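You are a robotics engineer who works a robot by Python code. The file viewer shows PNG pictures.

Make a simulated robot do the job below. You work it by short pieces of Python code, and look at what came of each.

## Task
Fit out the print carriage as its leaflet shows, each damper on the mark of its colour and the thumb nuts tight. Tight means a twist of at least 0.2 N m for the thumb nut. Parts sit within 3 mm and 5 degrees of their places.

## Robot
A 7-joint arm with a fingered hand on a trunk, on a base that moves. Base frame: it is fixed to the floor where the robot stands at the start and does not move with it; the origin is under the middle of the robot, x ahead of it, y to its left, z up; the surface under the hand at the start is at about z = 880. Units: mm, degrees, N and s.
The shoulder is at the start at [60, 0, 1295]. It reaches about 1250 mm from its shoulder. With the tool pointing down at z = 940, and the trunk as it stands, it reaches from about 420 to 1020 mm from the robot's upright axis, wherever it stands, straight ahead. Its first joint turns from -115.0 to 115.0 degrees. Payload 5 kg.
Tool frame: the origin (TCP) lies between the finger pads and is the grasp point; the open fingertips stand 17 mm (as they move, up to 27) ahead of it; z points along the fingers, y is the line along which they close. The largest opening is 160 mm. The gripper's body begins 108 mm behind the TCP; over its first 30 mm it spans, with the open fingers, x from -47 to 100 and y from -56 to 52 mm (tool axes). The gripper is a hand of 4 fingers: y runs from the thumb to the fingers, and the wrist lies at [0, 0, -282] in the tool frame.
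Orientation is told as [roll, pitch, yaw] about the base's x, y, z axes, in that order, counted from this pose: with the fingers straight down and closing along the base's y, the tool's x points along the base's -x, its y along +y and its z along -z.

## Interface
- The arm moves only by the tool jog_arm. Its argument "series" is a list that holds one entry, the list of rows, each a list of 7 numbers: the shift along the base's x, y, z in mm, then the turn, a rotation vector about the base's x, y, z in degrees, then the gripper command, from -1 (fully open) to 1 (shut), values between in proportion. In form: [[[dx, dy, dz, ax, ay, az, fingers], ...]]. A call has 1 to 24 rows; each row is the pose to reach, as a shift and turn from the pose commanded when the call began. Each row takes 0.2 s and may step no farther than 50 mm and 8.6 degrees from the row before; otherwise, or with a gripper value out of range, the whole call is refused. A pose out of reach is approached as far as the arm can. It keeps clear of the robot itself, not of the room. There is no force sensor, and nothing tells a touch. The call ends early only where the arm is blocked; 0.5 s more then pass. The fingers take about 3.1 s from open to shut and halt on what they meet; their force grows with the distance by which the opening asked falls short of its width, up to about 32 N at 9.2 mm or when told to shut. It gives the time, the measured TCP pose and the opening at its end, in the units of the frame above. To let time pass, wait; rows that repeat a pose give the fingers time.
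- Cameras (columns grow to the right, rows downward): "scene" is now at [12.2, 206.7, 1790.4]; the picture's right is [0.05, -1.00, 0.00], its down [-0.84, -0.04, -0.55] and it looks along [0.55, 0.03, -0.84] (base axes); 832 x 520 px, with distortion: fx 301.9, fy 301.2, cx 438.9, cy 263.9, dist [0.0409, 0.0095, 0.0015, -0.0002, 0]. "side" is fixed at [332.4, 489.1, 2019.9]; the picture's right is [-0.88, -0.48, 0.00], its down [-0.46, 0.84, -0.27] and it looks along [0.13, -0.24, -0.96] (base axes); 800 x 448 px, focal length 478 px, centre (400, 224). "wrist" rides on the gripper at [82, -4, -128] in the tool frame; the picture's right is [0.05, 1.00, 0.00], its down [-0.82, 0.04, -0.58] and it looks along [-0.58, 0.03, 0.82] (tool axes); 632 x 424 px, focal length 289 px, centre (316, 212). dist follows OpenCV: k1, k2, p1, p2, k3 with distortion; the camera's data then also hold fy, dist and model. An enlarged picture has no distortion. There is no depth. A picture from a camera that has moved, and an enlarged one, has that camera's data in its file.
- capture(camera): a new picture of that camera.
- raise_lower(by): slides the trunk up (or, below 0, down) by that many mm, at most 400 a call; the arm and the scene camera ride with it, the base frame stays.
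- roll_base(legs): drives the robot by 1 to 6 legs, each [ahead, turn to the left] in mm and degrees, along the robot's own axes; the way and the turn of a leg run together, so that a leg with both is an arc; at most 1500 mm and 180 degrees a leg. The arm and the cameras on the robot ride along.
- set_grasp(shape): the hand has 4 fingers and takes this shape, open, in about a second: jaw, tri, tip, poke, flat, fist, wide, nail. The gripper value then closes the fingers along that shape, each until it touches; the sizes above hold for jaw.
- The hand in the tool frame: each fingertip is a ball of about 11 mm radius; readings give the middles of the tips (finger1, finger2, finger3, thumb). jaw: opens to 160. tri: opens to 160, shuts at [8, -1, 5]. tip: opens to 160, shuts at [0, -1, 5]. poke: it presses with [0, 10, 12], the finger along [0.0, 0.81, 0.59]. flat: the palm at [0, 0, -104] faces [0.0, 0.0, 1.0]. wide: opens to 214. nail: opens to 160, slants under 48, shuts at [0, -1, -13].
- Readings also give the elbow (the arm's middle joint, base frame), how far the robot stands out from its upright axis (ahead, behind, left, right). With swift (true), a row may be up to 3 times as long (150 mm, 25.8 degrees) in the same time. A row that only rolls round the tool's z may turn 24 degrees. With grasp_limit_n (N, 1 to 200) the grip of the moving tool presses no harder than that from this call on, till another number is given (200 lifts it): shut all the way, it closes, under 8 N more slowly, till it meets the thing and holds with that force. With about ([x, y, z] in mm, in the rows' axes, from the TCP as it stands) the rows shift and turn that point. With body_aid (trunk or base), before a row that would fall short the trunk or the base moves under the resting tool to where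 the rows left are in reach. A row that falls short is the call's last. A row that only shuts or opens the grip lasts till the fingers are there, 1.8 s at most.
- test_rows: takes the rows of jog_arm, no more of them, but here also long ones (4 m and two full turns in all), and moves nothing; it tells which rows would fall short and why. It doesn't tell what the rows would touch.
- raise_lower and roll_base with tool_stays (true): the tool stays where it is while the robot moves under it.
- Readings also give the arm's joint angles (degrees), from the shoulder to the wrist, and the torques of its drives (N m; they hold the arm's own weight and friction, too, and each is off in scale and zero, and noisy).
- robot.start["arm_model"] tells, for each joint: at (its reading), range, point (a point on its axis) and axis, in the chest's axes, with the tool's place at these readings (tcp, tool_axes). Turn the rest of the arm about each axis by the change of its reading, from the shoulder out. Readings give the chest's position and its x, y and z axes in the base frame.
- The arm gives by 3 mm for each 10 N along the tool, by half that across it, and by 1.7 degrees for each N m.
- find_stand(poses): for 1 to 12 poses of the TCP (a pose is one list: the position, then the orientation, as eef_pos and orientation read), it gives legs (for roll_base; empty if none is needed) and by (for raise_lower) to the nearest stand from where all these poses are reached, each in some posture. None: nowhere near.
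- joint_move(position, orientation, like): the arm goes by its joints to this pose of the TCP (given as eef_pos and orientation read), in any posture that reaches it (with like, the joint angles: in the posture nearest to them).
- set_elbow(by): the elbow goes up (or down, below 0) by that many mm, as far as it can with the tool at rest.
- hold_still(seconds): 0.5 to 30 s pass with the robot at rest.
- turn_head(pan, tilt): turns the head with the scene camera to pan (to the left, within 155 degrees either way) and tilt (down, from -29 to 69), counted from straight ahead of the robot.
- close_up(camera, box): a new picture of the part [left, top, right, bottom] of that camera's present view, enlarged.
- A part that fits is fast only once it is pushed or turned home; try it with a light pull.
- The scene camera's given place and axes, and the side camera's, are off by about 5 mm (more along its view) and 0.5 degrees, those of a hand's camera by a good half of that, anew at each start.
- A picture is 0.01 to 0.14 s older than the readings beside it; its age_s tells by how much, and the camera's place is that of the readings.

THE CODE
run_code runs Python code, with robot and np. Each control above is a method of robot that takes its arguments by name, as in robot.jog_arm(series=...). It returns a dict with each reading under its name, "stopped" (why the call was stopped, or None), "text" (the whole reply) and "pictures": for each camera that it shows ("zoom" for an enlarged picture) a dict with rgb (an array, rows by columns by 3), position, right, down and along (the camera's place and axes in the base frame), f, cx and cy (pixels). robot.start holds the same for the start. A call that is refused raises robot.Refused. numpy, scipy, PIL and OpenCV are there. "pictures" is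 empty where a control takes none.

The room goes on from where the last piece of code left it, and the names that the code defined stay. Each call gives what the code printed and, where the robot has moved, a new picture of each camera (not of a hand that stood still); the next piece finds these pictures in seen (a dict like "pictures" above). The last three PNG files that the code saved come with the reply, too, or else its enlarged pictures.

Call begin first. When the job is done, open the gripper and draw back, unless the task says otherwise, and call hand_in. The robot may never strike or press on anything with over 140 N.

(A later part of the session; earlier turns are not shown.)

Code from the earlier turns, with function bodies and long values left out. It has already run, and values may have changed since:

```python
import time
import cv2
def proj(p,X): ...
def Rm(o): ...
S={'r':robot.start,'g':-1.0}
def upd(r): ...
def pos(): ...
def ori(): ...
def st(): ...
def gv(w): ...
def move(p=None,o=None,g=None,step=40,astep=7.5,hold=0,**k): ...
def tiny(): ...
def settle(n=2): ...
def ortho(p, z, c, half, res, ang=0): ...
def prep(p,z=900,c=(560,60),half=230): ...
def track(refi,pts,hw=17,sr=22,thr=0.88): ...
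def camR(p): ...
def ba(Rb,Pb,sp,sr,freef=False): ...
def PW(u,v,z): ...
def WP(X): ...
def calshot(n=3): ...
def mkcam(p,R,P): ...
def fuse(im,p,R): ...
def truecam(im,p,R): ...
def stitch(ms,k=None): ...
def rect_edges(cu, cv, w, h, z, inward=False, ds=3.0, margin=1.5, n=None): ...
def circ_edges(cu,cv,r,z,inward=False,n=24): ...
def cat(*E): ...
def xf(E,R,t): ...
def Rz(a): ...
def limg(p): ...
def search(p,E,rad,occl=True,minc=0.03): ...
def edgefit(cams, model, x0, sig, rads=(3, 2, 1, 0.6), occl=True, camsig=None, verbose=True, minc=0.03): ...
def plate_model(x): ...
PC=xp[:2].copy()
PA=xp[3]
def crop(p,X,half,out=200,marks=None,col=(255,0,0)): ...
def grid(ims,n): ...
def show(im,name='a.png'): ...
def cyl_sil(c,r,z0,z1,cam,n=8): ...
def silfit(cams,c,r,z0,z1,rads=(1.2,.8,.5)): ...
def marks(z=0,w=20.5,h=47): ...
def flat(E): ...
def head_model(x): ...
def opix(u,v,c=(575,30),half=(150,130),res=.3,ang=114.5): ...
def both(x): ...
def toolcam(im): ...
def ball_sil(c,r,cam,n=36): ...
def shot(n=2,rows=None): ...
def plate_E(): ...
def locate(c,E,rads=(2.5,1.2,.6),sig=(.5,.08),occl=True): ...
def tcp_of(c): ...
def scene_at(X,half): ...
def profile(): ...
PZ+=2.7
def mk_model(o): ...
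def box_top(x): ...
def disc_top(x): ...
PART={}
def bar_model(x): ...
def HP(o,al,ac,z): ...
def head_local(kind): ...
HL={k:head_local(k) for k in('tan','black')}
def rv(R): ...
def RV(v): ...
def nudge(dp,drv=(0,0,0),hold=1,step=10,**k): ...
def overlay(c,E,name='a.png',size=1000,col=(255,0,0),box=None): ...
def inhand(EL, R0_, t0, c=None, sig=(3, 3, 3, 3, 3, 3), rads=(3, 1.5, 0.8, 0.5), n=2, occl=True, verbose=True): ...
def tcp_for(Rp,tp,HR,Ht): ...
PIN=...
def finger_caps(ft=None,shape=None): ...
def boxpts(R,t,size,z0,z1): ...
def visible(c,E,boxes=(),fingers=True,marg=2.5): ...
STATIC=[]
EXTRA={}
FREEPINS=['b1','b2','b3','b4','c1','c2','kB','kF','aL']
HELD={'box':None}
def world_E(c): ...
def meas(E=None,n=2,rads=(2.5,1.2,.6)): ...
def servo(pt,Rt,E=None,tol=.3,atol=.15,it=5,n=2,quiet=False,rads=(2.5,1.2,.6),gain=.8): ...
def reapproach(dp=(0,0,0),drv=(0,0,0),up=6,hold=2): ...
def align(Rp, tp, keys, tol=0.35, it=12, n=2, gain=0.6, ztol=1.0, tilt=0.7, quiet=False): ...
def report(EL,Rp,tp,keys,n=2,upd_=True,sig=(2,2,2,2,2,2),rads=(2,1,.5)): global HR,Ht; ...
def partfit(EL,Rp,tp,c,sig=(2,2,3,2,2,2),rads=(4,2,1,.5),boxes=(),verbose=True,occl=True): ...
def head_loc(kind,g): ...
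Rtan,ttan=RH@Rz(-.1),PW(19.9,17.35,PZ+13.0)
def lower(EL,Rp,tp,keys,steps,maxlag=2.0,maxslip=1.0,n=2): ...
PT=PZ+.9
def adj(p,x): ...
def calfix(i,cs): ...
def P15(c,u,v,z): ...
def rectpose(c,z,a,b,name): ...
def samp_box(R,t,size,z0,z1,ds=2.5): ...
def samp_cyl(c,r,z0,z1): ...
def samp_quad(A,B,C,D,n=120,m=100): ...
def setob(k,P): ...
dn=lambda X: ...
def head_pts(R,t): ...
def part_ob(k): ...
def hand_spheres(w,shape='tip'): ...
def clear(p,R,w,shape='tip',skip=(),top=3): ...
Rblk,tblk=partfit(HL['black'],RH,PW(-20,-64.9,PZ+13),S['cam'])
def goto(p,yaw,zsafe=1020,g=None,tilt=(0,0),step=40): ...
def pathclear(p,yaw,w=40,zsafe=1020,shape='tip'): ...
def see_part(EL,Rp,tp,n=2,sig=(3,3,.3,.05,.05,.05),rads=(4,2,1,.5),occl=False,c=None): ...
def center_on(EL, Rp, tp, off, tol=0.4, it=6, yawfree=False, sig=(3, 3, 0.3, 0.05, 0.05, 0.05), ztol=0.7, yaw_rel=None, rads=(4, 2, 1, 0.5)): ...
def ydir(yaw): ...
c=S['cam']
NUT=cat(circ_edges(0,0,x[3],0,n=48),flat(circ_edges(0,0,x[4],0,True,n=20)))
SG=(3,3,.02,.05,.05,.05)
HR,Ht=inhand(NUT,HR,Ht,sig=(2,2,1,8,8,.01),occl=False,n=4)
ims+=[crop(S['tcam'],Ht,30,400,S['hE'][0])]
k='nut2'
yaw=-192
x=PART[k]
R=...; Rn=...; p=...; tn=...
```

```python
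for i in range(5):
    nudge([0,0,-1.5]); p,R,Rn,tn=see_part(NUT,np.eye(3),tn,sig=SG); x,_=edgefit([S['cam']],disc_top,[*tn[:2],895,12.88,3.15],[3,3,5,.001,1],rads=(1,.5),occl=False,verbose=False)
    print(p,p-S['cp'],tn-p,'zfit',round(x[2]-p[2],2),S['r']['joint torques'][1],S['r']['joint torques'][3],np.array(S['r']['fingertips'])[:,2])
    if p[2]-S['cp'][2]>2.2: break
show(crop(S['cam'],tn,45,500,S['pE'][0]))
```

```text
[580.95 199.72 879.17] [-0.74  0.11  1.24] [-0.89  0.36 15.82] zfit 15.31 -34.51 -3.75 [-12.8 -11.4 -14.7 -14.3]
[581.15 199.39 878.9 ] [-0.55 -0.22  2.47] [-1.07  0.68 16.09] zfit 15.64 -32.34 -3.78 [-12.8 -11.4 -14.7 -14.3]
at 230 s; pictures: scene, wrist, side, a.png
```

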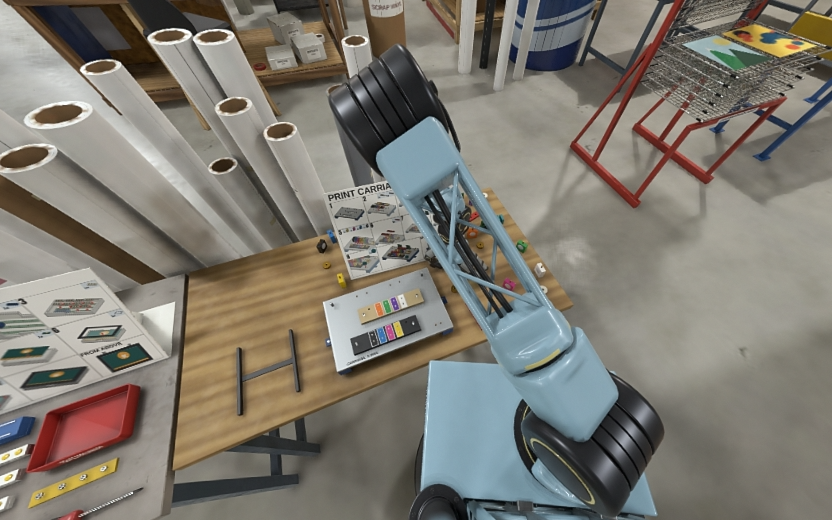

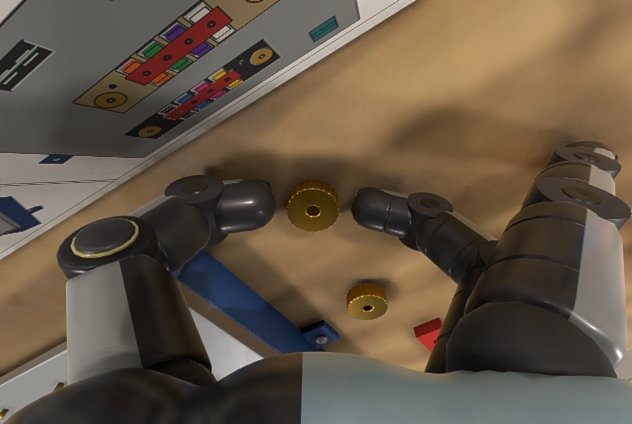

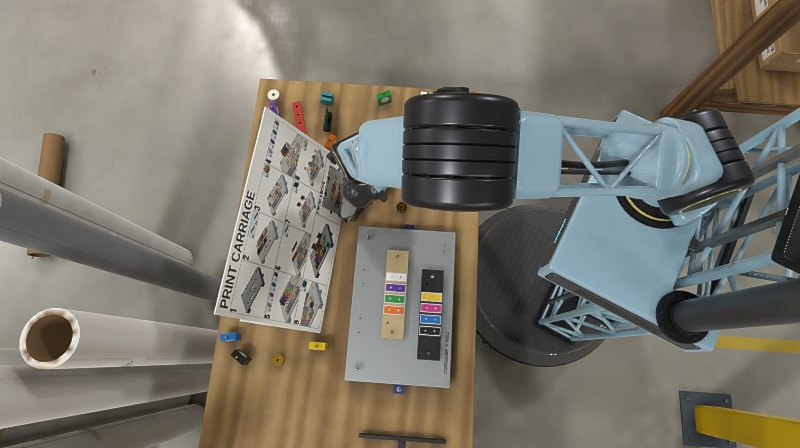

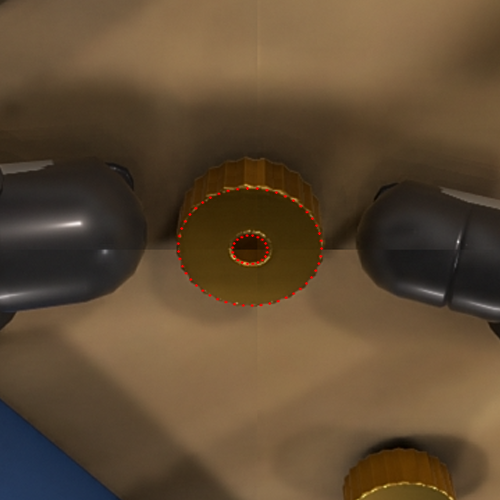

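```python
nudge([-.8,0.2,1.2]); p,R,Rn,tn=see_part(NUT,np.eye(3),tn,sig=SG); print(R.T@(tn-p),p-S['cp'])
move(g=1,hold=5,grasp_limit_n=5); st(); print(S['r']['fingertips'])
HR=R.T@Rn; Ht=R.T@(tn-p)
HR,Ht=inhand(NUT,HR,Ht,sig=(2,2,1,8,8,.01),occl=False,n=4); ims=[crop(S['tcam'],Ht,30,400,S['hE'][0])]
nudge([0,0,8],step=8); st(); print(S['r']['fingertips'])
HR,Ht=inhand(NUT,HR,Ht,sig=(2,2,1,8,8,.01),occl=False,n=4); ims+=[crop(S['tcam'],Ht,30,400,S['hE'][0])]
nudge([0,0,16],step=8); st(); print(S['r']['fingertips'])
HR,Ht=inhand(NUT,HR,Ht,sig=(2,2,1,8,8,.01),occl=False,n=4); ims+=[crop(S['tcam'],Ht,30,400,S['hE'][0])]
show(grid(ims,3))
```

```text
[ -0.29  -0.75 -16.26] [-0.51 -0.5   1.1 ]
t 232.6 pos [580.6, 196.8, 879.5] ori [0.7, 0.1, 167.8] w 21.4 q [-46.3, 53.4, -30.2, 117.4, 61.0, 26.8, 71.0] tq [-4.81, -32.44, -6.67, -4.95, 0.71, 0.41, -0.32]
[[30.1, 117.2, -7.9], [0.3, 18.8, -12.1], [-30.1, 116.4, -7.4], [0.1, -24.6, -14.0]]
in hand t [  0.5   -1.88 -16.77] tilt [ -0.66   1.68 167.9 ] n 63 inl 0.95
t 233.5 pos [579.2, 198.2, 885.5] ori [0.3, 0.0, 167.9] w 21.3 q [-46.2, 52.5, -30.2, 117.8, 60.8, 27.0, 70.8] tq [-3.26, -33.04, -8.22, -5.26, 0.38, 0.12, -0.39]
[[29.6, 110.4, -2.9], [0.3, 18.8, -12.1], [-30.5, 109.1, -2.9], [0.1, -24.6, -14.0]]
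in hand t [  0.71  -1.84 -17.  ] tilt [ -0.37   1.87 167.9 ] n 61 inl 0.93
t 234.5 pos [580.0, 198.7, 900.8] ori [-0.3, 0.0, 167.8] w 21.3 q [-47.5, 51.3, -32.1, 118.3, 60.6, 28.6, 70.9] tq [-3.41, -33.28, -8.66, -4.66, 0.34, 0.06, -0.33]
[[30.3, 101.3, 2.0], [0.3, 18.8, -12.1], [-30.5, 104.7, 0.9], [0.1, -24.6, -14.0]]
in hand t [  0.66  -1.92 -16.92] tilt [ -0.71   2.13 167.89] n 62 inl 0.90
at 235 s; pictures: scene, wrist, side, a.png
```

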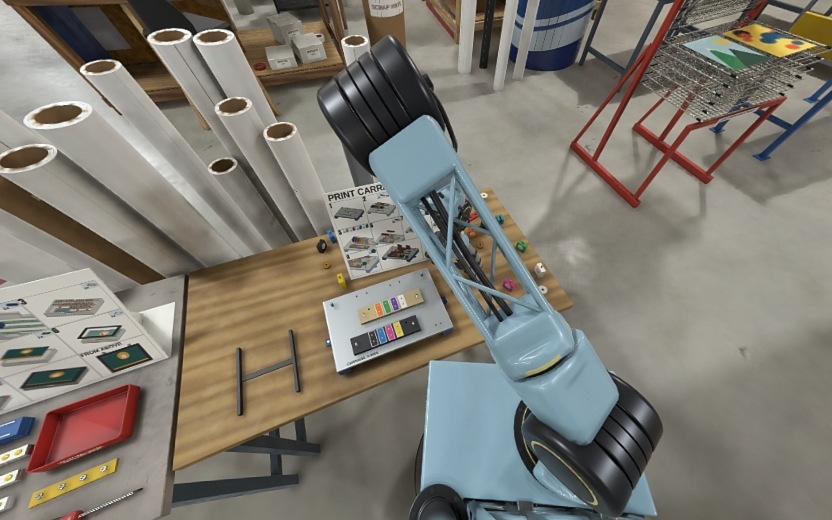

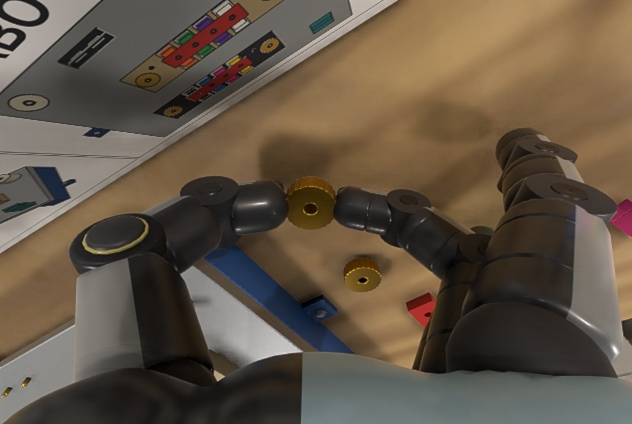

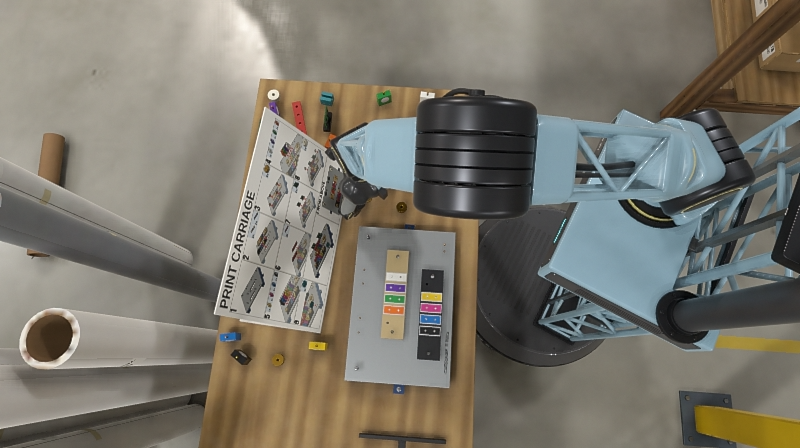

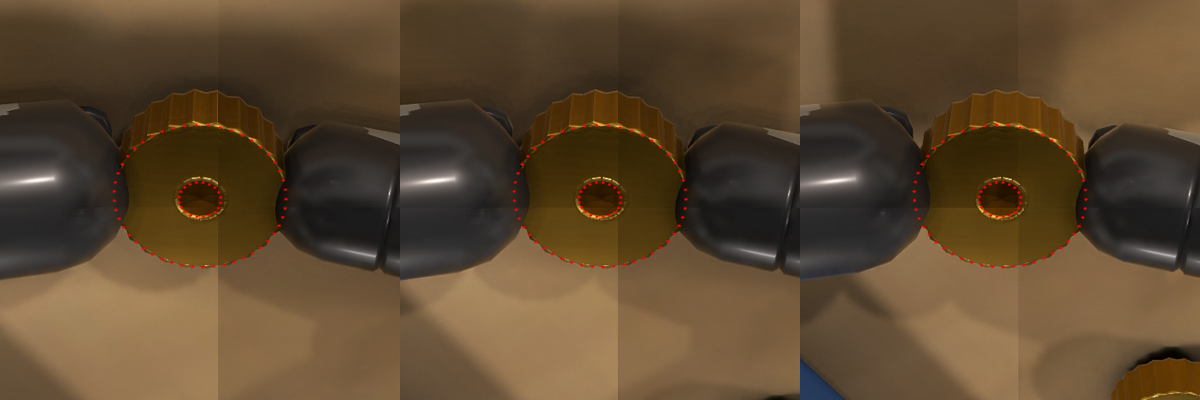

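```python
nudge([0,0,-8]); ims=[]
for F in (10,16):
    move(g=1,hold=6,grasp_limit_n=F); st(); print(S['r']['fingertips'])
    HR,Ht=inhand(NUT,HR,Ht,sig=(2,2,1,8,8,.01),occl=False,n=4); ims+=[crop(S['tcam'],Ht,30,400,S['hE'][0])]
upd(robot.hold_still(seconds=3)); print(S['r']['fingertips'])
HR,Ht=inhand(NUT,HR,Ht,sig=(2,2,1,8,8,.01),occl=False,n=4); ims+=[crop(S['tcam'],Ht,30,400,S['hE'][0])]
show(grid(ims,3))
```

```text
t 236.7 pos [579.9, 199.9, 892.7] ori [0.0, -0.1, 167.9] w 19.5 q [-47.0, 52.1, -31.4, 118.0, 61.2, 28.0, 70.5] tq [-3.77, -32.4, -9.51, -5.1, 0.22, 0.15, -0.22]
[[29.9, 96.5, 3.1], [0.3, 18.8, -12.1], [-30.4, 101.2, 2.5], [0.4, -23.4, -13.8]]
in hand t [  0.55  -1.43 -16.77] tilt [ -0.53  -0.01 167.9 ] n 61 inl 0.85
t 238.2 pos [579.9, 199.9, 892.7] ori [0.0, -0.1, 167.9] w 18.8 q [-47.0, 52.1, -31.4, 118.0, 61.2, 28.0, 70.5] tq [-3.68, -34.03, -9.04, -5.34, 0.4, 0.01, -0.35]
[[29.9, 96.5, 3.1], [0.3, 18.8, -12.1], [-29.7, 107.0, -1.0], [0.4, -23.4, -13.8]]
in hand t [  0.51  -1.32 -16.85] tilt [ -0.39  -0.32 167.9 ] n 57 inl 0.91
[[29.9, 96.5, 3.1], [0.3, 18.8, -12.1], [-29.7, 107.0, -1.0], [0.4, -23.4, -13.8]]
in hand t [  0.66  -1.34 -17.08] tilt [ -0.18  -0.19 167.9 ] n 62 inl 0.89
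at 241 s; pictures: scene, wrist, side, a.png
```

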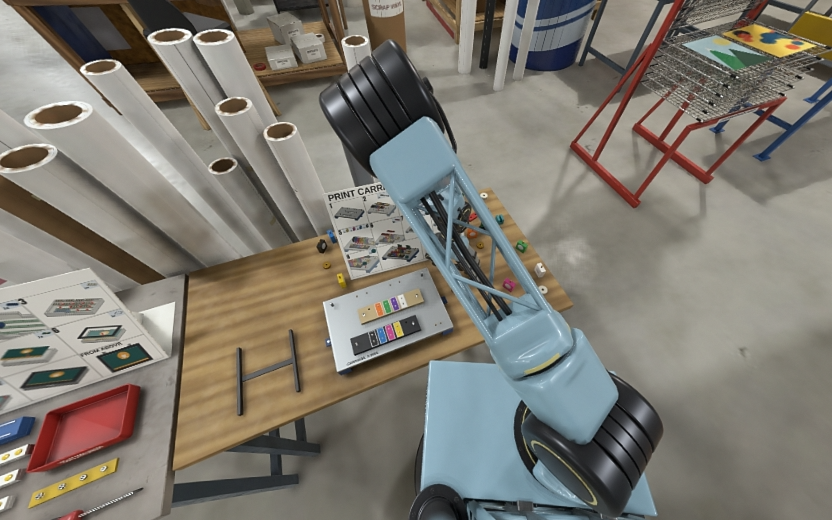

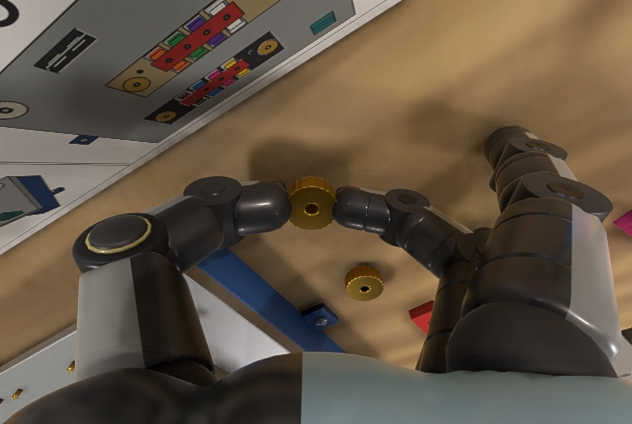

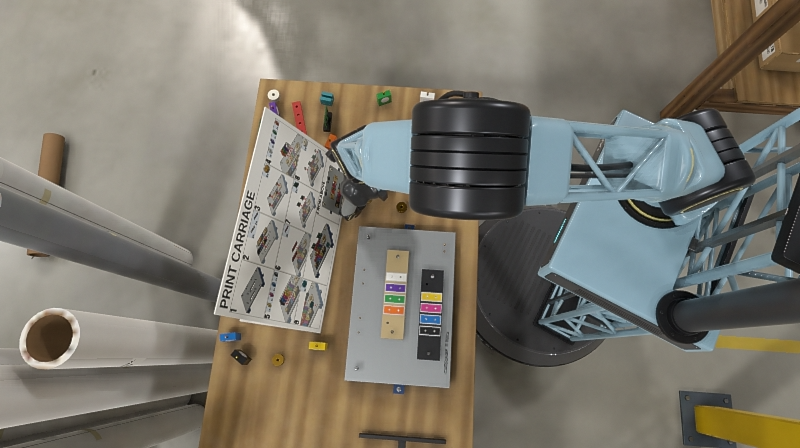

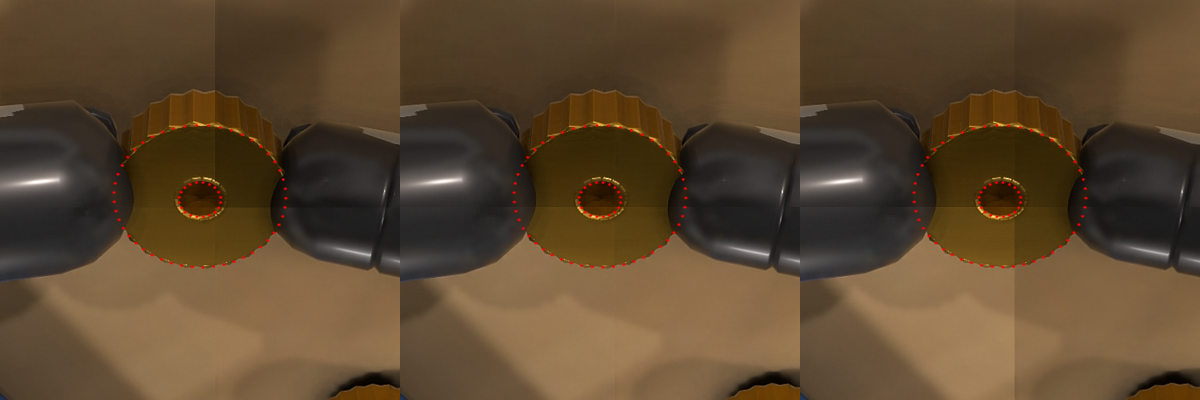

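```python
move(g=gv(14.5),hold=6,grasp_limit_n=200); st(); print(S['r']['fingertips'])
HR,Ht=inhand(NUT,HR,Ht,sig=(2,2,1,8,8,.01),occl=False,n=4)
if abs(S['r']['gripper_width']-19)<3:
    nudge([0,0,40],step=15); 
    yaw=-160
    print(pathclear(PW(104.4,17,1000),yaw,20,1000,'nail'),clear(PW(104.4,17,PT+12),yaw,20,'nail',skip=['sBR']))
    goto(PW(104.4,17,PT+24+15),yaw,zsafe=1000); st(); print(S['r']['fingertips'])
    HR,Ht=inhand(NUT,HR,Ht,sig=(2,2,1,8,8,.01),occl=False,n=4)
    HELD['box']=((26,26),-12,0); p,R=meas(n=4); print(S['inf']['n'],S['inf']['inl'],S['inf']['dc'])
    X=PW(104.4,17,PT+23); show(np.hstack([overlay(S['cam'],S['E'],None,750)[:500],crop(S['cam'],X,14,500,np.vstack([circ_edges(X[0],X[1],3,z)[0] for z in (X[2],PT+12)]))]))
```

```text
t 242.8 pos [579.9, 199.9, 892.7] ori [0.0, -0.1, 167.9] w 18.7 q [-47.0, 52.1, -31.4, 118.0, 61.2, 28.0, 70.5] tq [-3.3, -32.5, -9.32, -4.02, 0.27, -0.14, -0.32]
[[29.9, 96.5, 3.1], [0.2, 18.0, -12.3], [-29.7, 107.0, -1.0], [0.4, -23.4, -13.8]]
in hand t [  0.69  -1.61 -16.9 ] tilt [ -0.26   0.78 167.9 ] n 58 inl 0.93
(56.0, 'sBR') [(-1.6, 'tan'), (11.5, 'plate'), (40.3, 'nut3')]
t 247.7 pos [439.2, 297.3, 959.2] ori [0.1, -0.1, -160.3] w 18.4 q [-61.8, 39.1, -27.2, 129.8, 50.2, 22.0, 62.2] tq [-2.5, -28.58, -6.48, -4.9, 0.42, 0.08, -0.27]
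[[30.0, 95.3, 3.9], [0.2, 18.0, -12.3], [-29.7, 107.0, -1.0], [0.4, -23.4, -13.8]]
in hand t [  0.62  -1.46 -16.7 ] tilt [  1.    -0.23 167.9 ] n 58 inl 0.91
417 0.7745803357314148 [[ 1.1   1.09  0.65 -0.01  0.    0.02]]
at 248 s; pictures: scene, wrist, side, a.png
```

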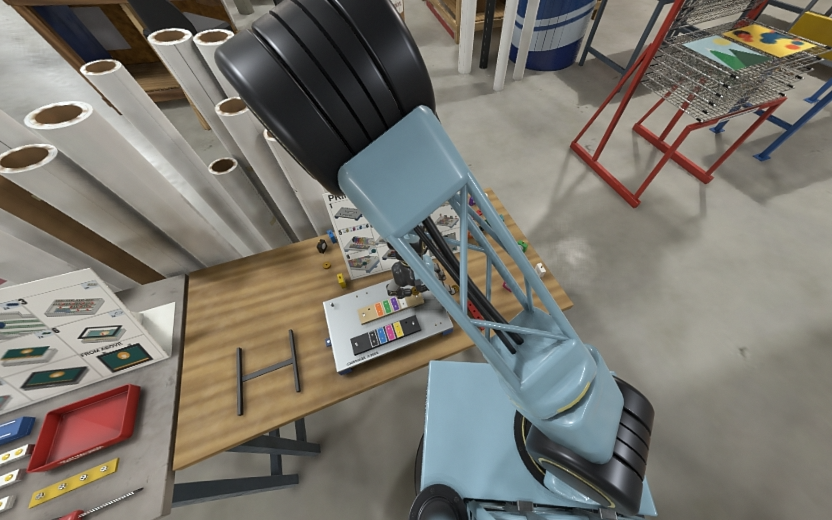

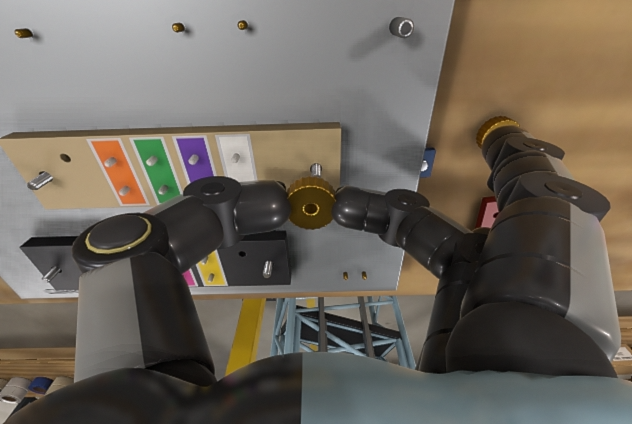

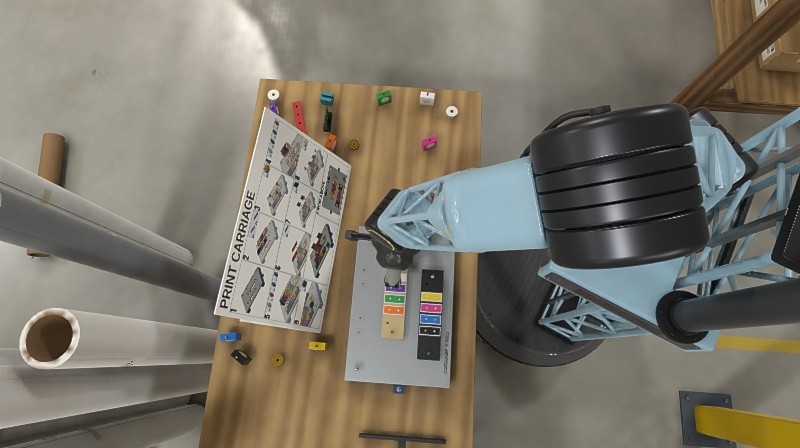

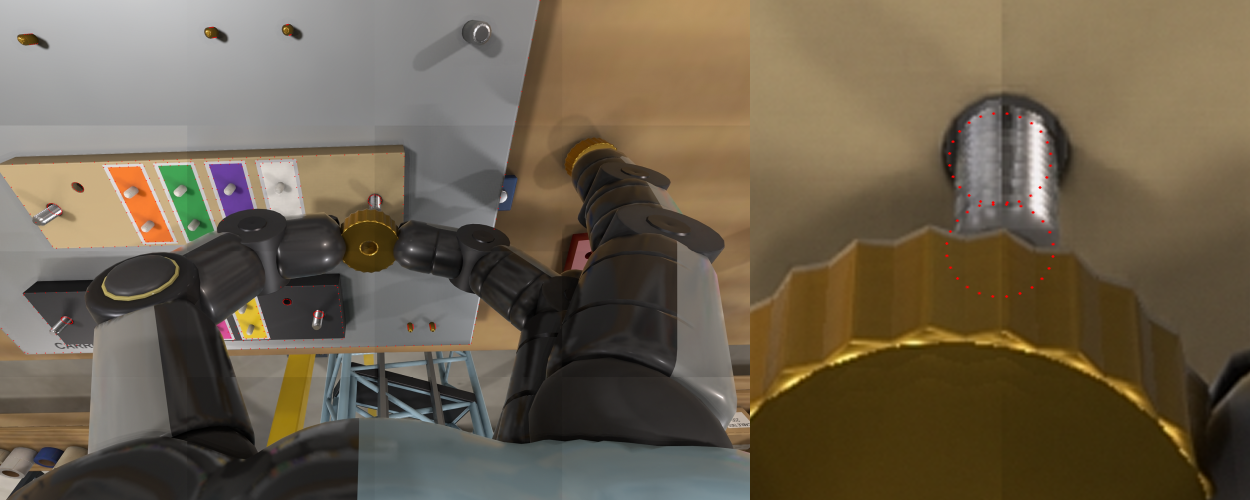

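```python
MV=[]
def mapshot(n=4):
    c=shot(n); c['ft']=np.array(S['r']['fingertips']); c['shape']=S['r']['shape']; MV.append(c)
mapshot()
move(PW(104.4,17,990),hold=1)
for u,v,z,yw in [(200,0,985,-160),(170,0,985,-65),(60,10,985,-65),(-60,-10,985,-65),(-70,20,985,-155),(-60,0,985,24),(90,0,985,24),(230,30,985,24),(270,10,985,114),(120,-10,985,114),(0,-10,985,114)]:
    assert pathclear(PW(u,v,z),yw,20,z,'nail')[0]>12,(u,v,pathclear(PW(u,v,z),yw,20,z,'nail'))
    move(PW(u,v,z),yw,hold=1); mapshot()
st(); HR,Ht=inhand(NUT,HR,Ht,sig=(2,2,1,8,8,.01),occl=False,n=4); tiny()
```

```text
t 271.9 pos [372.7, 380.5, 984.6] ori [0.1, -0.1, 114.0] w 18.4 q [-24.7, 37.0, 30.1, 128.8, -45.5, 25.0, -111.7] tq [-3.51, -28.61, 8.01, -6.21, 0.39, 0.0, -0.34]
in hand t [  1.17  -1.63 -17.3 ] tilt [ -1.61  -1.17 167.9 ] n 58 inl 1.00
at 272 s; pictures: scene, wrist, side, t.png
```

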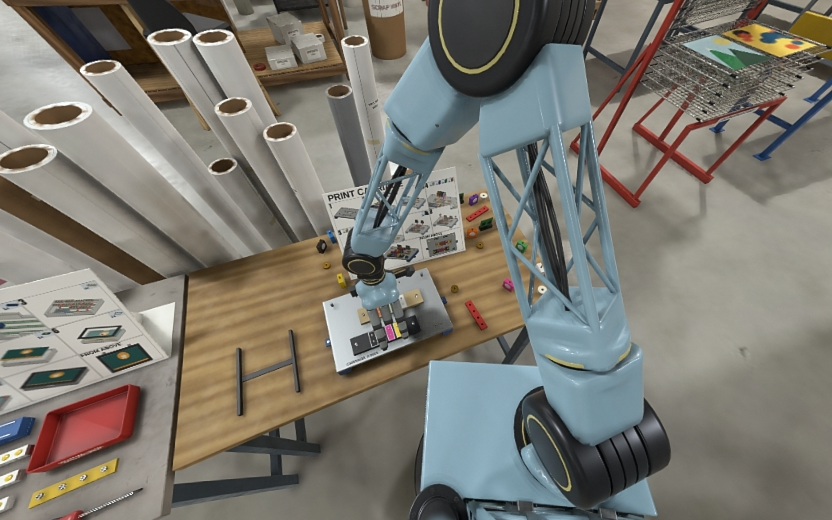

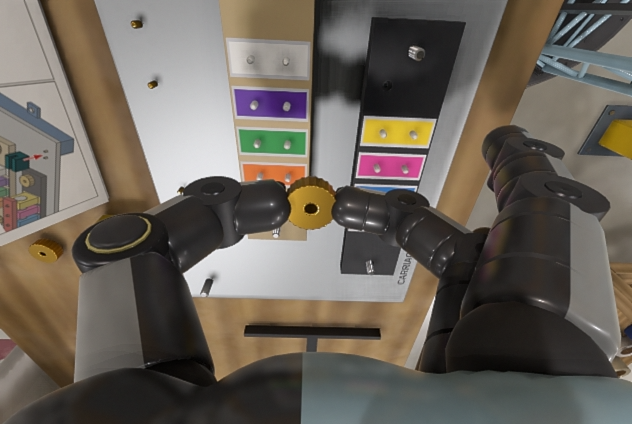

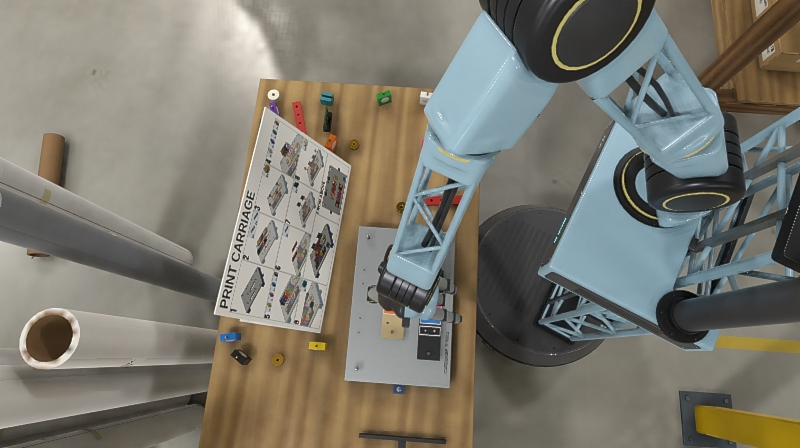

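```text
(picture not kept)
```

```python
def vis_mask(c,P,boxes=(),marg=2.5):
    E=(P,np.arange(len(P)),P)
    r0=S['r']; 
    if 'ft' in c: S['r']=dict(r0,fingertips=c['ft'],shape=c['shape'])
    try: idx=visible(c,E,boxes,marg=marg)[1]
    finally: S['r']=r0
    m=np.zeros(len(P),bool); m[idx]=True; return m
def jointfit(cams,model,x0,sig,boxes,rads=(2,1,.6,.4),camsig=(.45,.07)):
    x0=np.array(x0,float); n=len(x0); m=len(cams); x=np.r_[x0,np.zeros(6*m)]; xp=x.copy()
    ps=np.r_[sig,np.tile([camsig[0]]*3+[camsig[1]]*3,m)]
    for c in cams: limg(c)
    cm=lambda x,k: adj(cams[k],x[n+6*k:n+6*k+6])
    masks=[vis_mask(c,model(x0,c)[0],boxes(c)) for c in cams]
    for rad in rads:
        M=[]
        for k in range(m):
            g,q,nn,sc=search(cm(x,k),model(x[:n],cams[k]),rad); M.append((g&masks[k],q,nn,sc))
        for it in range(4):
            H=np.diag(1/ps**2); b=-(x-xp)/ps**2; ee=[]
            for k,(g,q,nn,sc) in enumerate(M):
                def r(y,P=None):
                    P=model(y[:n],cams[k])[0] if P is None else P
                    return ((proj(cm(y,k),P[g])-q[g])*nn[g]).sum(1)/sc[g]
                P=model(x[:n],cams[k])[0]; e=r(x,P); ee.append(e); idx=list(range(n))+list(range(n+6*k,n+6*k+6))
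                if it==0:
                    J=np.stack([(r(x+1e-3*np.eye(len(x))[j],None if j<n else P)-e)/1e-3 for j in idx],1); M[k]=(g,q,nn,sc); cams[k]['_J']=J
                J=cams[k]['_J']; s0=max(.08,rad/4); w=1/(s0**2+e**2)*.5
                H[np.ix_(idx,idx)]+=J.T@(J*w[:,None]); b[idx]-=J.T@(w*e)
            x=x+np.linalg.solve(H,b)
    print('med',[round(float(np.median(np.abs(e))),2) for e in ee],'inl',[round(float(np.mean(np.abs(e)<.3)),2) for e in ee])
    return x[:n],[cm(x,k) for k in range(m)],x[n:].reshape(-1,6)
MP=['b1','b2','b3','b4','c1','c2','aL','aR','sBL','sBR','sFL','sFR']
def headg(y): # s,r,pitch,w1,h1,w2,h2,z,L,W
    return [y[8],y[9],y[0],y[1],y[0]*65.7/84.62,-12,2.58,y[2],y[3],y[4],y[5],y[6],y[7],y[7]]
def map_model(x,c):
    E=[xf(rect_edges(0,0,x[4],x[5],0,n=(50,34)),Rz(x[3]-90),x[:3])]
    E+=[xf(head_loc('tan',headg(x[14:24])),Rz(x[9]),x[6:9]),xf(head_loc('black',headg(x[24:34])),Rz(x[13]),x[10:13])]
    E+=[disc_top(x[34:39])]
    for i,k in enumerate(MP):
        z0,z1=(PT+1,PT+4.5) if k[0] in 'bc' else (PT+1,PT+14) if k[0]=='a' else (PT+14,PT+21)
        E.append(cyl_sil(x[39+3*i:41+3*i],x[41+3*i],z0,z1,c,5))
    return cat(*E)
x0=[*PC,PZ,PA,349.4,229.2,*ttan,114.5,*tblk,114.6,85,3.39,25,15.94,44.0,20.2,47.3,.15,199.8,49.8,85,3.35,25,15.8,43.85,20.45,47.45,.3,199.8,49.8,496.9,176.8,893.7,13.05,3.15]
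sig=[1,1,1,.2,1,1]+[1,1,1,.3]*2+[.3,.3,.02,.3,.3,.3,.3,.2,.5,.5]*2+[2,2,2,.5,.5]
for k in MP: x0+=[*PW(*PIN[k][:2],0)[:2],PIN[k][2]]; sig+=[.7,.7,.1 if k[0] in'as' else .2]
def bxs(c):
    p,R=tcp_of(c); return STATIC+[(R@HR,p+R@Ht,(26,26),-12,0),(Rz(PA-90),PW(0,0,PZ-.6),(345,225),-8,0)]
t0=time.time(); xm,MC,dc=jointfit(MV,map_model,x0,sig,bxs); print(time.time()-t0)
print('plate',xm[:6]); print('tan',WP(xm[6:9]),xm[9],xm[14:24]); print('blk',WP(xm[10:13]),xm[13],xm[24:34]); print('nut3',xm[34:39])
for i,k in enumerate(MP): print(k,WP(np.r_[xm[39+3*i:41+3*i],0])[:2],xm[41+3*i].round(2),end='; ')
print();print(dc)
```

```text
med [0.06, 0.04, 0.04, 0.04, 0.05, 0.04, 0.04, 0.05, 0.04, 0.04, 0.04, 0.04] inl [0.94, 0.97, 0.99, 0.97, 0.93, 0.97, 0.96, 0.99, 0.99, 0.94, 0.96, 0.96]
23.36293387413025
plate [382.57 385.8  919.63  24.58 349.44 229.49]
tan [ 20.12  17.29 931.94] 114.57258254704875 [ 84.88   3.7   24.97  16.09  44.22  20.02  49.79   0.3  199.66  49.81]
blk [-19.56 -65.32 931.88] 114.59748801392453 [ 85.     3.48  24.98  16.02  44.17  20.14  47.09   0.35 199.59  49.66]
nut3 [497.67 176.85 894.24  12.88   3.24]
b1 [-70.79  92.65] 1.88; b2 [-38.83  92.61] 1.91; b3 [39.1  92.56] 1.92; b4 [71.04 92.55] 1.91; c1 [126.93 -90.23] 1.9; c2 [142.91 -90.24] 1.91; aL [-147.65   89.7 ] 3.9; aR [147.98  89.54] 3.9; sBL [-64.5  17.1] 2.66; sBR [104.99  16.65] 2.92; sFL [-104.78  -65.13] 3.0; sFR [ 65.01 -65.22] 2.98; 
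[[ 1.2   1.11  0.19 -0.14  0.04 -0.04]
 [ 0.16  0.28  0.09 -0.06 -0.03 -0.05]
 [-0.25  0.71  0.67  0.04 -0.11 -0.05]
 [-1.12  0.27 -0.35 -0.08 -0.11  0.01]
 [-0.79  0.07  0.39 -0.03 -0.11 -0.07]
 [ 0.42  0.84 -0.01 -0.04 -0.01 -0.08]
 [ 0.27 -1.02  0.35  0.1  -0.04  0.02]
 [-0.25 -1.82 -0.08  0.11  0.01  0.01]
 [-0.34  0.22 -0.18  0.05  0.04  0.03]
 [-0.37  0.39 -0.52 -0.    0.15 -0.  ]
 [ 0.79  0.13 -0.08  0.01  0.08 -0.01]
 [ 0.41 -0.4  -0.1   0.1   0.12  0.  ]]
at 272 s; pictures: none, as the robot has not moved
```

```python
PT=919.9; TZ=882.1
gt=xm[14:24].copy(); gt[6]=47.1; HL['tan']=head_loc('tan',headg(gt)); HL['black']=head_loc('black',headg(xm[24:34]))
Rtan,ttan,Rblk,tblk=Rz(xm[9]),xm[6:9].copy(),Rz(xm[13]),xm[10:13].copy()
EXTRA['tan']=xf(HL['tan'],Rtan,ttan); EXTRA['black']=xf(HL['black'],Rblk,tblk); STATIC[:]=[(Rtan,ttan,(199,50),-12,0),(Rblk,tblk,(199,50),-12,0)]
for i,k in enumerate(MP): PIN[k]=(*WP(np.r_[xm[39+3*i:41+3*i],0])[:2],xm[41+3*i],PIN[k][3])
PIN['sBL']=(-64.85,16.85,3,24)
FREEPINS[:]=['b1','b2','b3','b4','c1','c2','aL','aR']
PLE=xf(rect_edges(0,0,xm[4],xm[5],0,n=(50,34)),Rz(xm[3]-90),xm[:3])
def plate_E(): return PLE
def neg(E): return E[0],E[1],-E[2]
NUT=cat(flat(circ_edges(0,0,12.88,0,n=60)),flat(circ_edges(0,0,3.22,0,True,n=24)),neg(circ_edges(0,0,12.88,-12,n=60)))
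def tool_mask(EL,R,t,tcam,marg=1.5):
    P=EL[0]@R.T+t; o=tcam['position']; d=P-o; L=np.linalg.norm(d,axis=1); d/=L[:,None]; C=finger_caps()
    tt=(C[:,:3]-o)@d.T; dist=np.sqrt(np.maximum(((C[:,:3]-o)**2).sum(1)[:,None]-tt**2,0))
    ok=~((dist<C[:,3:]+marg)&(tt<L[None]+8)).any(0); return tuple(a[ok] for a in EL)
_inhand=inhand
def inhand(EL,R0_,t0,c=None,n=2,**k):
    c=shot(n) if c is None else c
    return _inhand(tool_mask(EL,R0_,t0,toolcam(c)),R0_,t0,c=c,**k)
def fix_spin(Rp):
    # wanted pose of a round part: upright, with the spin that it has now
    A=Rm(ori())@HR; return Rz(np.degrees(np.arctan2(A[1,0]-A[0,1],A[0,0]+A[1,1])))
NS=(1,1,1,3,3,.01)
yaw=-160; stud=PW(*PIN['sBR'][:2],PT+24)
move(PW(100,17,985),yaw); move(stud+[0,0,4],step=15,hold=1); st()
for i in range(2): HR,Ht=inhand(NUT,HR,Ht,sig=NS,n=4)
im0=crop(S['tcam'],Ht,22,400,S['hE'][0])
Rp=fix_spin(None); KN=[(0,0,-12)]
align(Rp,stud+[0,0,13.5],KN,tol=.3,tilt=1.5)
report(NUT,Rp,stud+[0,0,12],KN,n=4,sig=NS)
for i in range(4):
    nudge([0,0,-1.5]); e,lag=report(NUT,Rp,stud+[0,0,12],KN,n=4,sig=NS)
    if lag[2]>1.5: break
show(np.hstack([im0,crop(S['tcam'],Ht,22,400,S['hE'][0])]))
```

```text
t 281.3 pos [440.9, 297.6, 946.9] ori [-0.2, -0.3, -160.2] w 18.4 q [-60.0, 40.1, -25.4, 129.6, 51.8, 20.9, 60.3] tq [-1.97, -28.0, -5.37, -4.29, 0.43, -0.13, -0.24]
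in hand t [ -0.76  -1.47 -14.74] tilt [ -1.85   0.07 167.91] n 80 inl 0.80
in hand t [ -1.57  -1.46 -13.49] tilt [ -2.87  -0.7  167.89] n 75 inl 0.77
align 9 it True err [ 0.18 -0.19  0.26] rot [-0.12 -0.26  0.01] n 373 inl 0.93
off(u,v,z) [-0.36 -0.67  0.56] rot [0.3  1.06 0.02] | slip [-0.46  0.06  0.65] [ 0.45 -0.71 -0.  ] | lag [-0.85 -0.17 -0.74] inl 0.93 0.81
off(u,v,z) [ 0.04 -1.24 -0.16] rot [0.27 1.42 0.02] | slip [-0.17 -0.03  0.23] [ 0.08 -0.36 -0.  ] | lag [-0.96 -0.73  0.28] inl 0.94 0.84
off(u,v,z) [-0.2  -0.92 -0.76] rot [-0.25  3.01  0.01] | slip [ 0.21  0.03 -0.35] [ 0.06 -1.67 -0.  ] | lag [-0.64 -0.31  0.8 ] inl 0.93 0.81
off(u,v,z) [-0.18 -0.8  -0.72] rot [-1.49  4.86 -0.05] | slip [ 0.38 -0.02 -0.83] [-0.58 -2.19 -0.  ] | lag [-0.45 -0.14  1.47] inl 0.94 0.90
off(u,v,z) [-0.25 -0.06 -0.2 ] rot [-1.49  7.37 -0.  ] | slip [ 0.63  0.11 -0.99] [ 0.84 -2.38  0.  ] | lag [0.11 0.13 2.43] inl 0.93 0.78
at 288 s; pictures: scene, wrist, side, a.png
```

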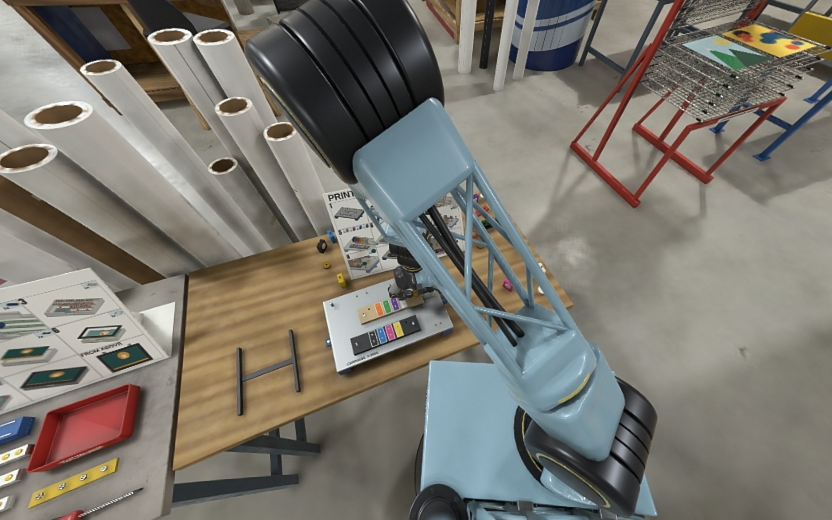

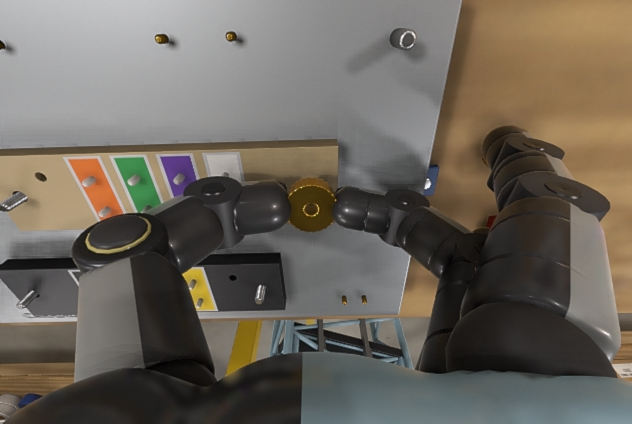

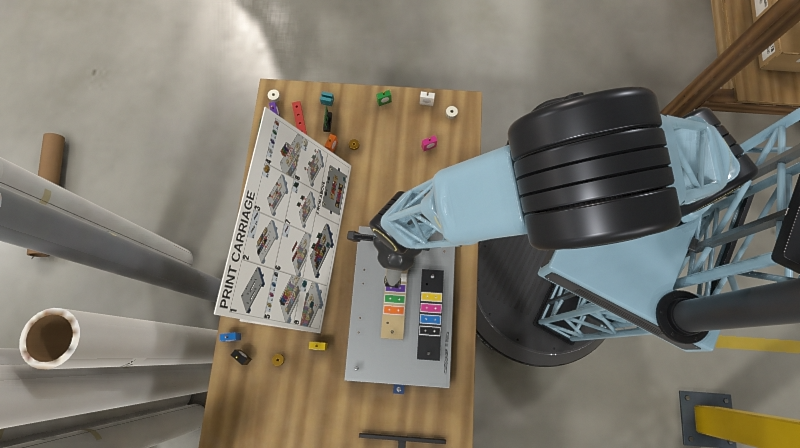

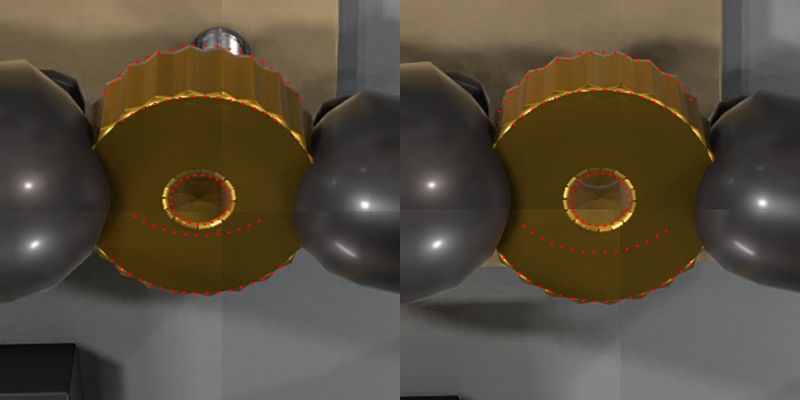

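```python
def scene_crop(X,half=40):
    c=scene_at(X,half); return c
c=scene_crop(stud,45); i0=cv2.resize(c['rgb'],(640,400))
nudge([0,0,10])
ims=[]
for k,js in (('sBR',(2,7,8)),('sFR',(3,7,10))):
    X=PW(*PIN[k][:2],PT+24)
    ims+=[crop(MC[j],X-[0,0,3],8,213,np.vstack([circ_edges(X[0],X[1],3,X[2],n=16)[0],[X],[X+[0,0,1]],[X+[0,0,2]],[X-[0,0,1]]])) for j in js]
show(np.hstack([np.vstack([i0,np.zeros((26,640,3),np.uint8)]),grid(ims,3)]))
```

```text
at 289 s; pictures: scene, wrist, side, a.png
```

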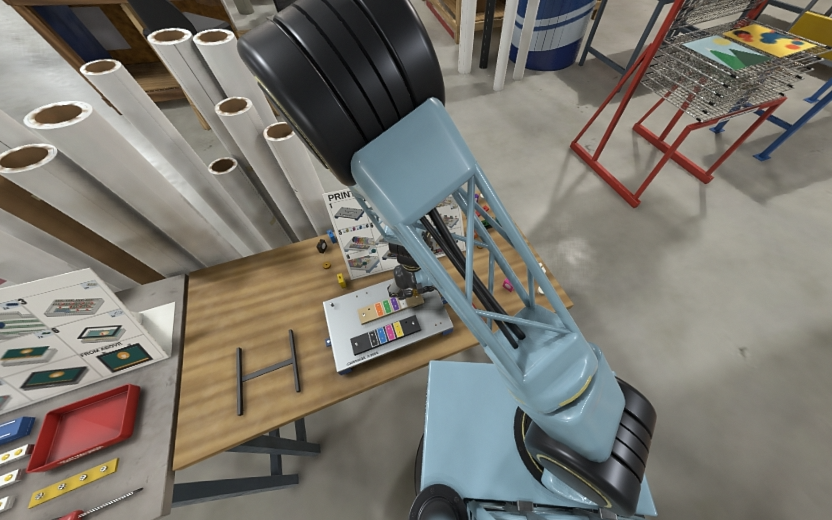

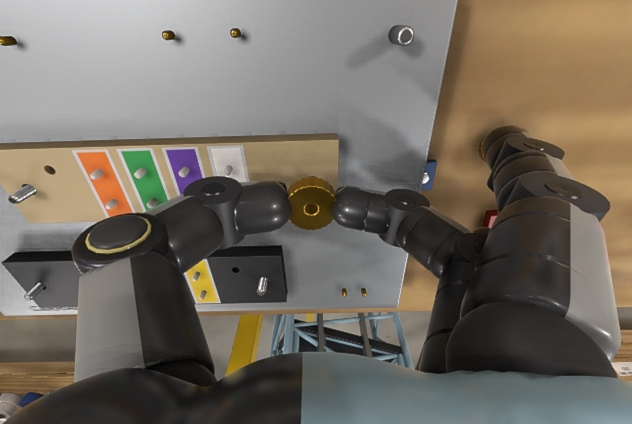

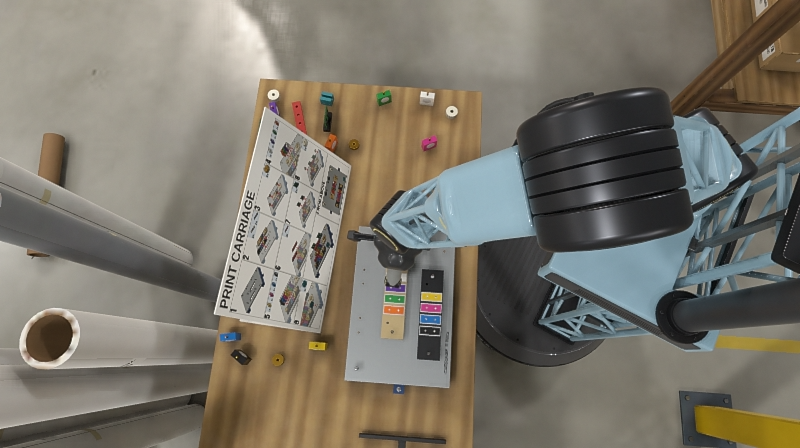

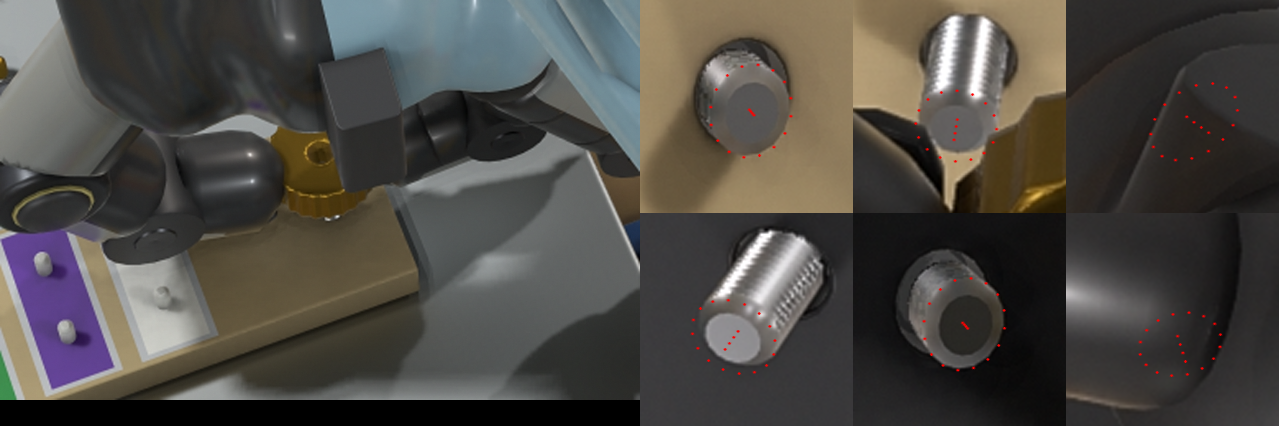

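```python
spot=np.array([545.,70.])
print(clear(np.r_[spot,880],-160,38,'nail',skip=['nut2']),pathclear(np.r_[spot,880],-160,20,990,'nail'))
goto(np.r_[spot,895],-160,zsafe=990)
def touch(zmin,step=1.5,lag=1.6,verbose=False):
    while S['cp'][2]>zmin:
        nudge([0,0,-step]); c=robot.capture(camera='wrist')['pictures']['wrist']; p,_=tcp_of(truecam(c,pos(),Rm(ori()))); l=p[2]-S['cp'][2]
        if verbose: print(p,l)
        if l>lag: return p
    return p
nudge([0,0,-10]); p=touch(876,verbose=True)
move(g=gv(38),hold=3); st(); print(S['r']['fingertips'])
NUTT=cat(flat(circ_edges(0,0,12.88,0,n=60)),flat(circ_edges(0,0,3.22,0,True,n=24)))
p,R,Rn,tn=see_part(NUTT,np.eye(3),np.r_[p[:2],TZ+12],sig=SG,n=4); print(p,p-S['cp'],R.T@(tn-p))
show(crop(S['cam'],tn,30,500,S['pE'][0]))
```

```text
[(19.3, 'pink'), (31.4, 'nut3'), (41.0, 'white')] (44.9, 'sBR')
[545.61  68.65 887.75] 4.248077409924008
t 296.6 pos [545.0, 67.0, 884.8] ori [-0.1, 0.1, -160.0] w 38.7 q [-21.8, 46.5, -15.7, 127.0, 56.7, 13.7, 25.0] tq [-3.38, -31.74, -3.75, -2.87, 0.28, -0.03, -0.23]
[[29.6, 125.1, -15.4], [-0.2, 30.0, -12.5], [-29.8, 122.3, -12.9], [0.4, -32.4, -13.9]]
[544.79  68.03 883.94] [-0.21 -1.97  0.44] [  0.31  -1.67 -10.15]
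at 297 s; pictures: scene, wrist, side, a.png
```

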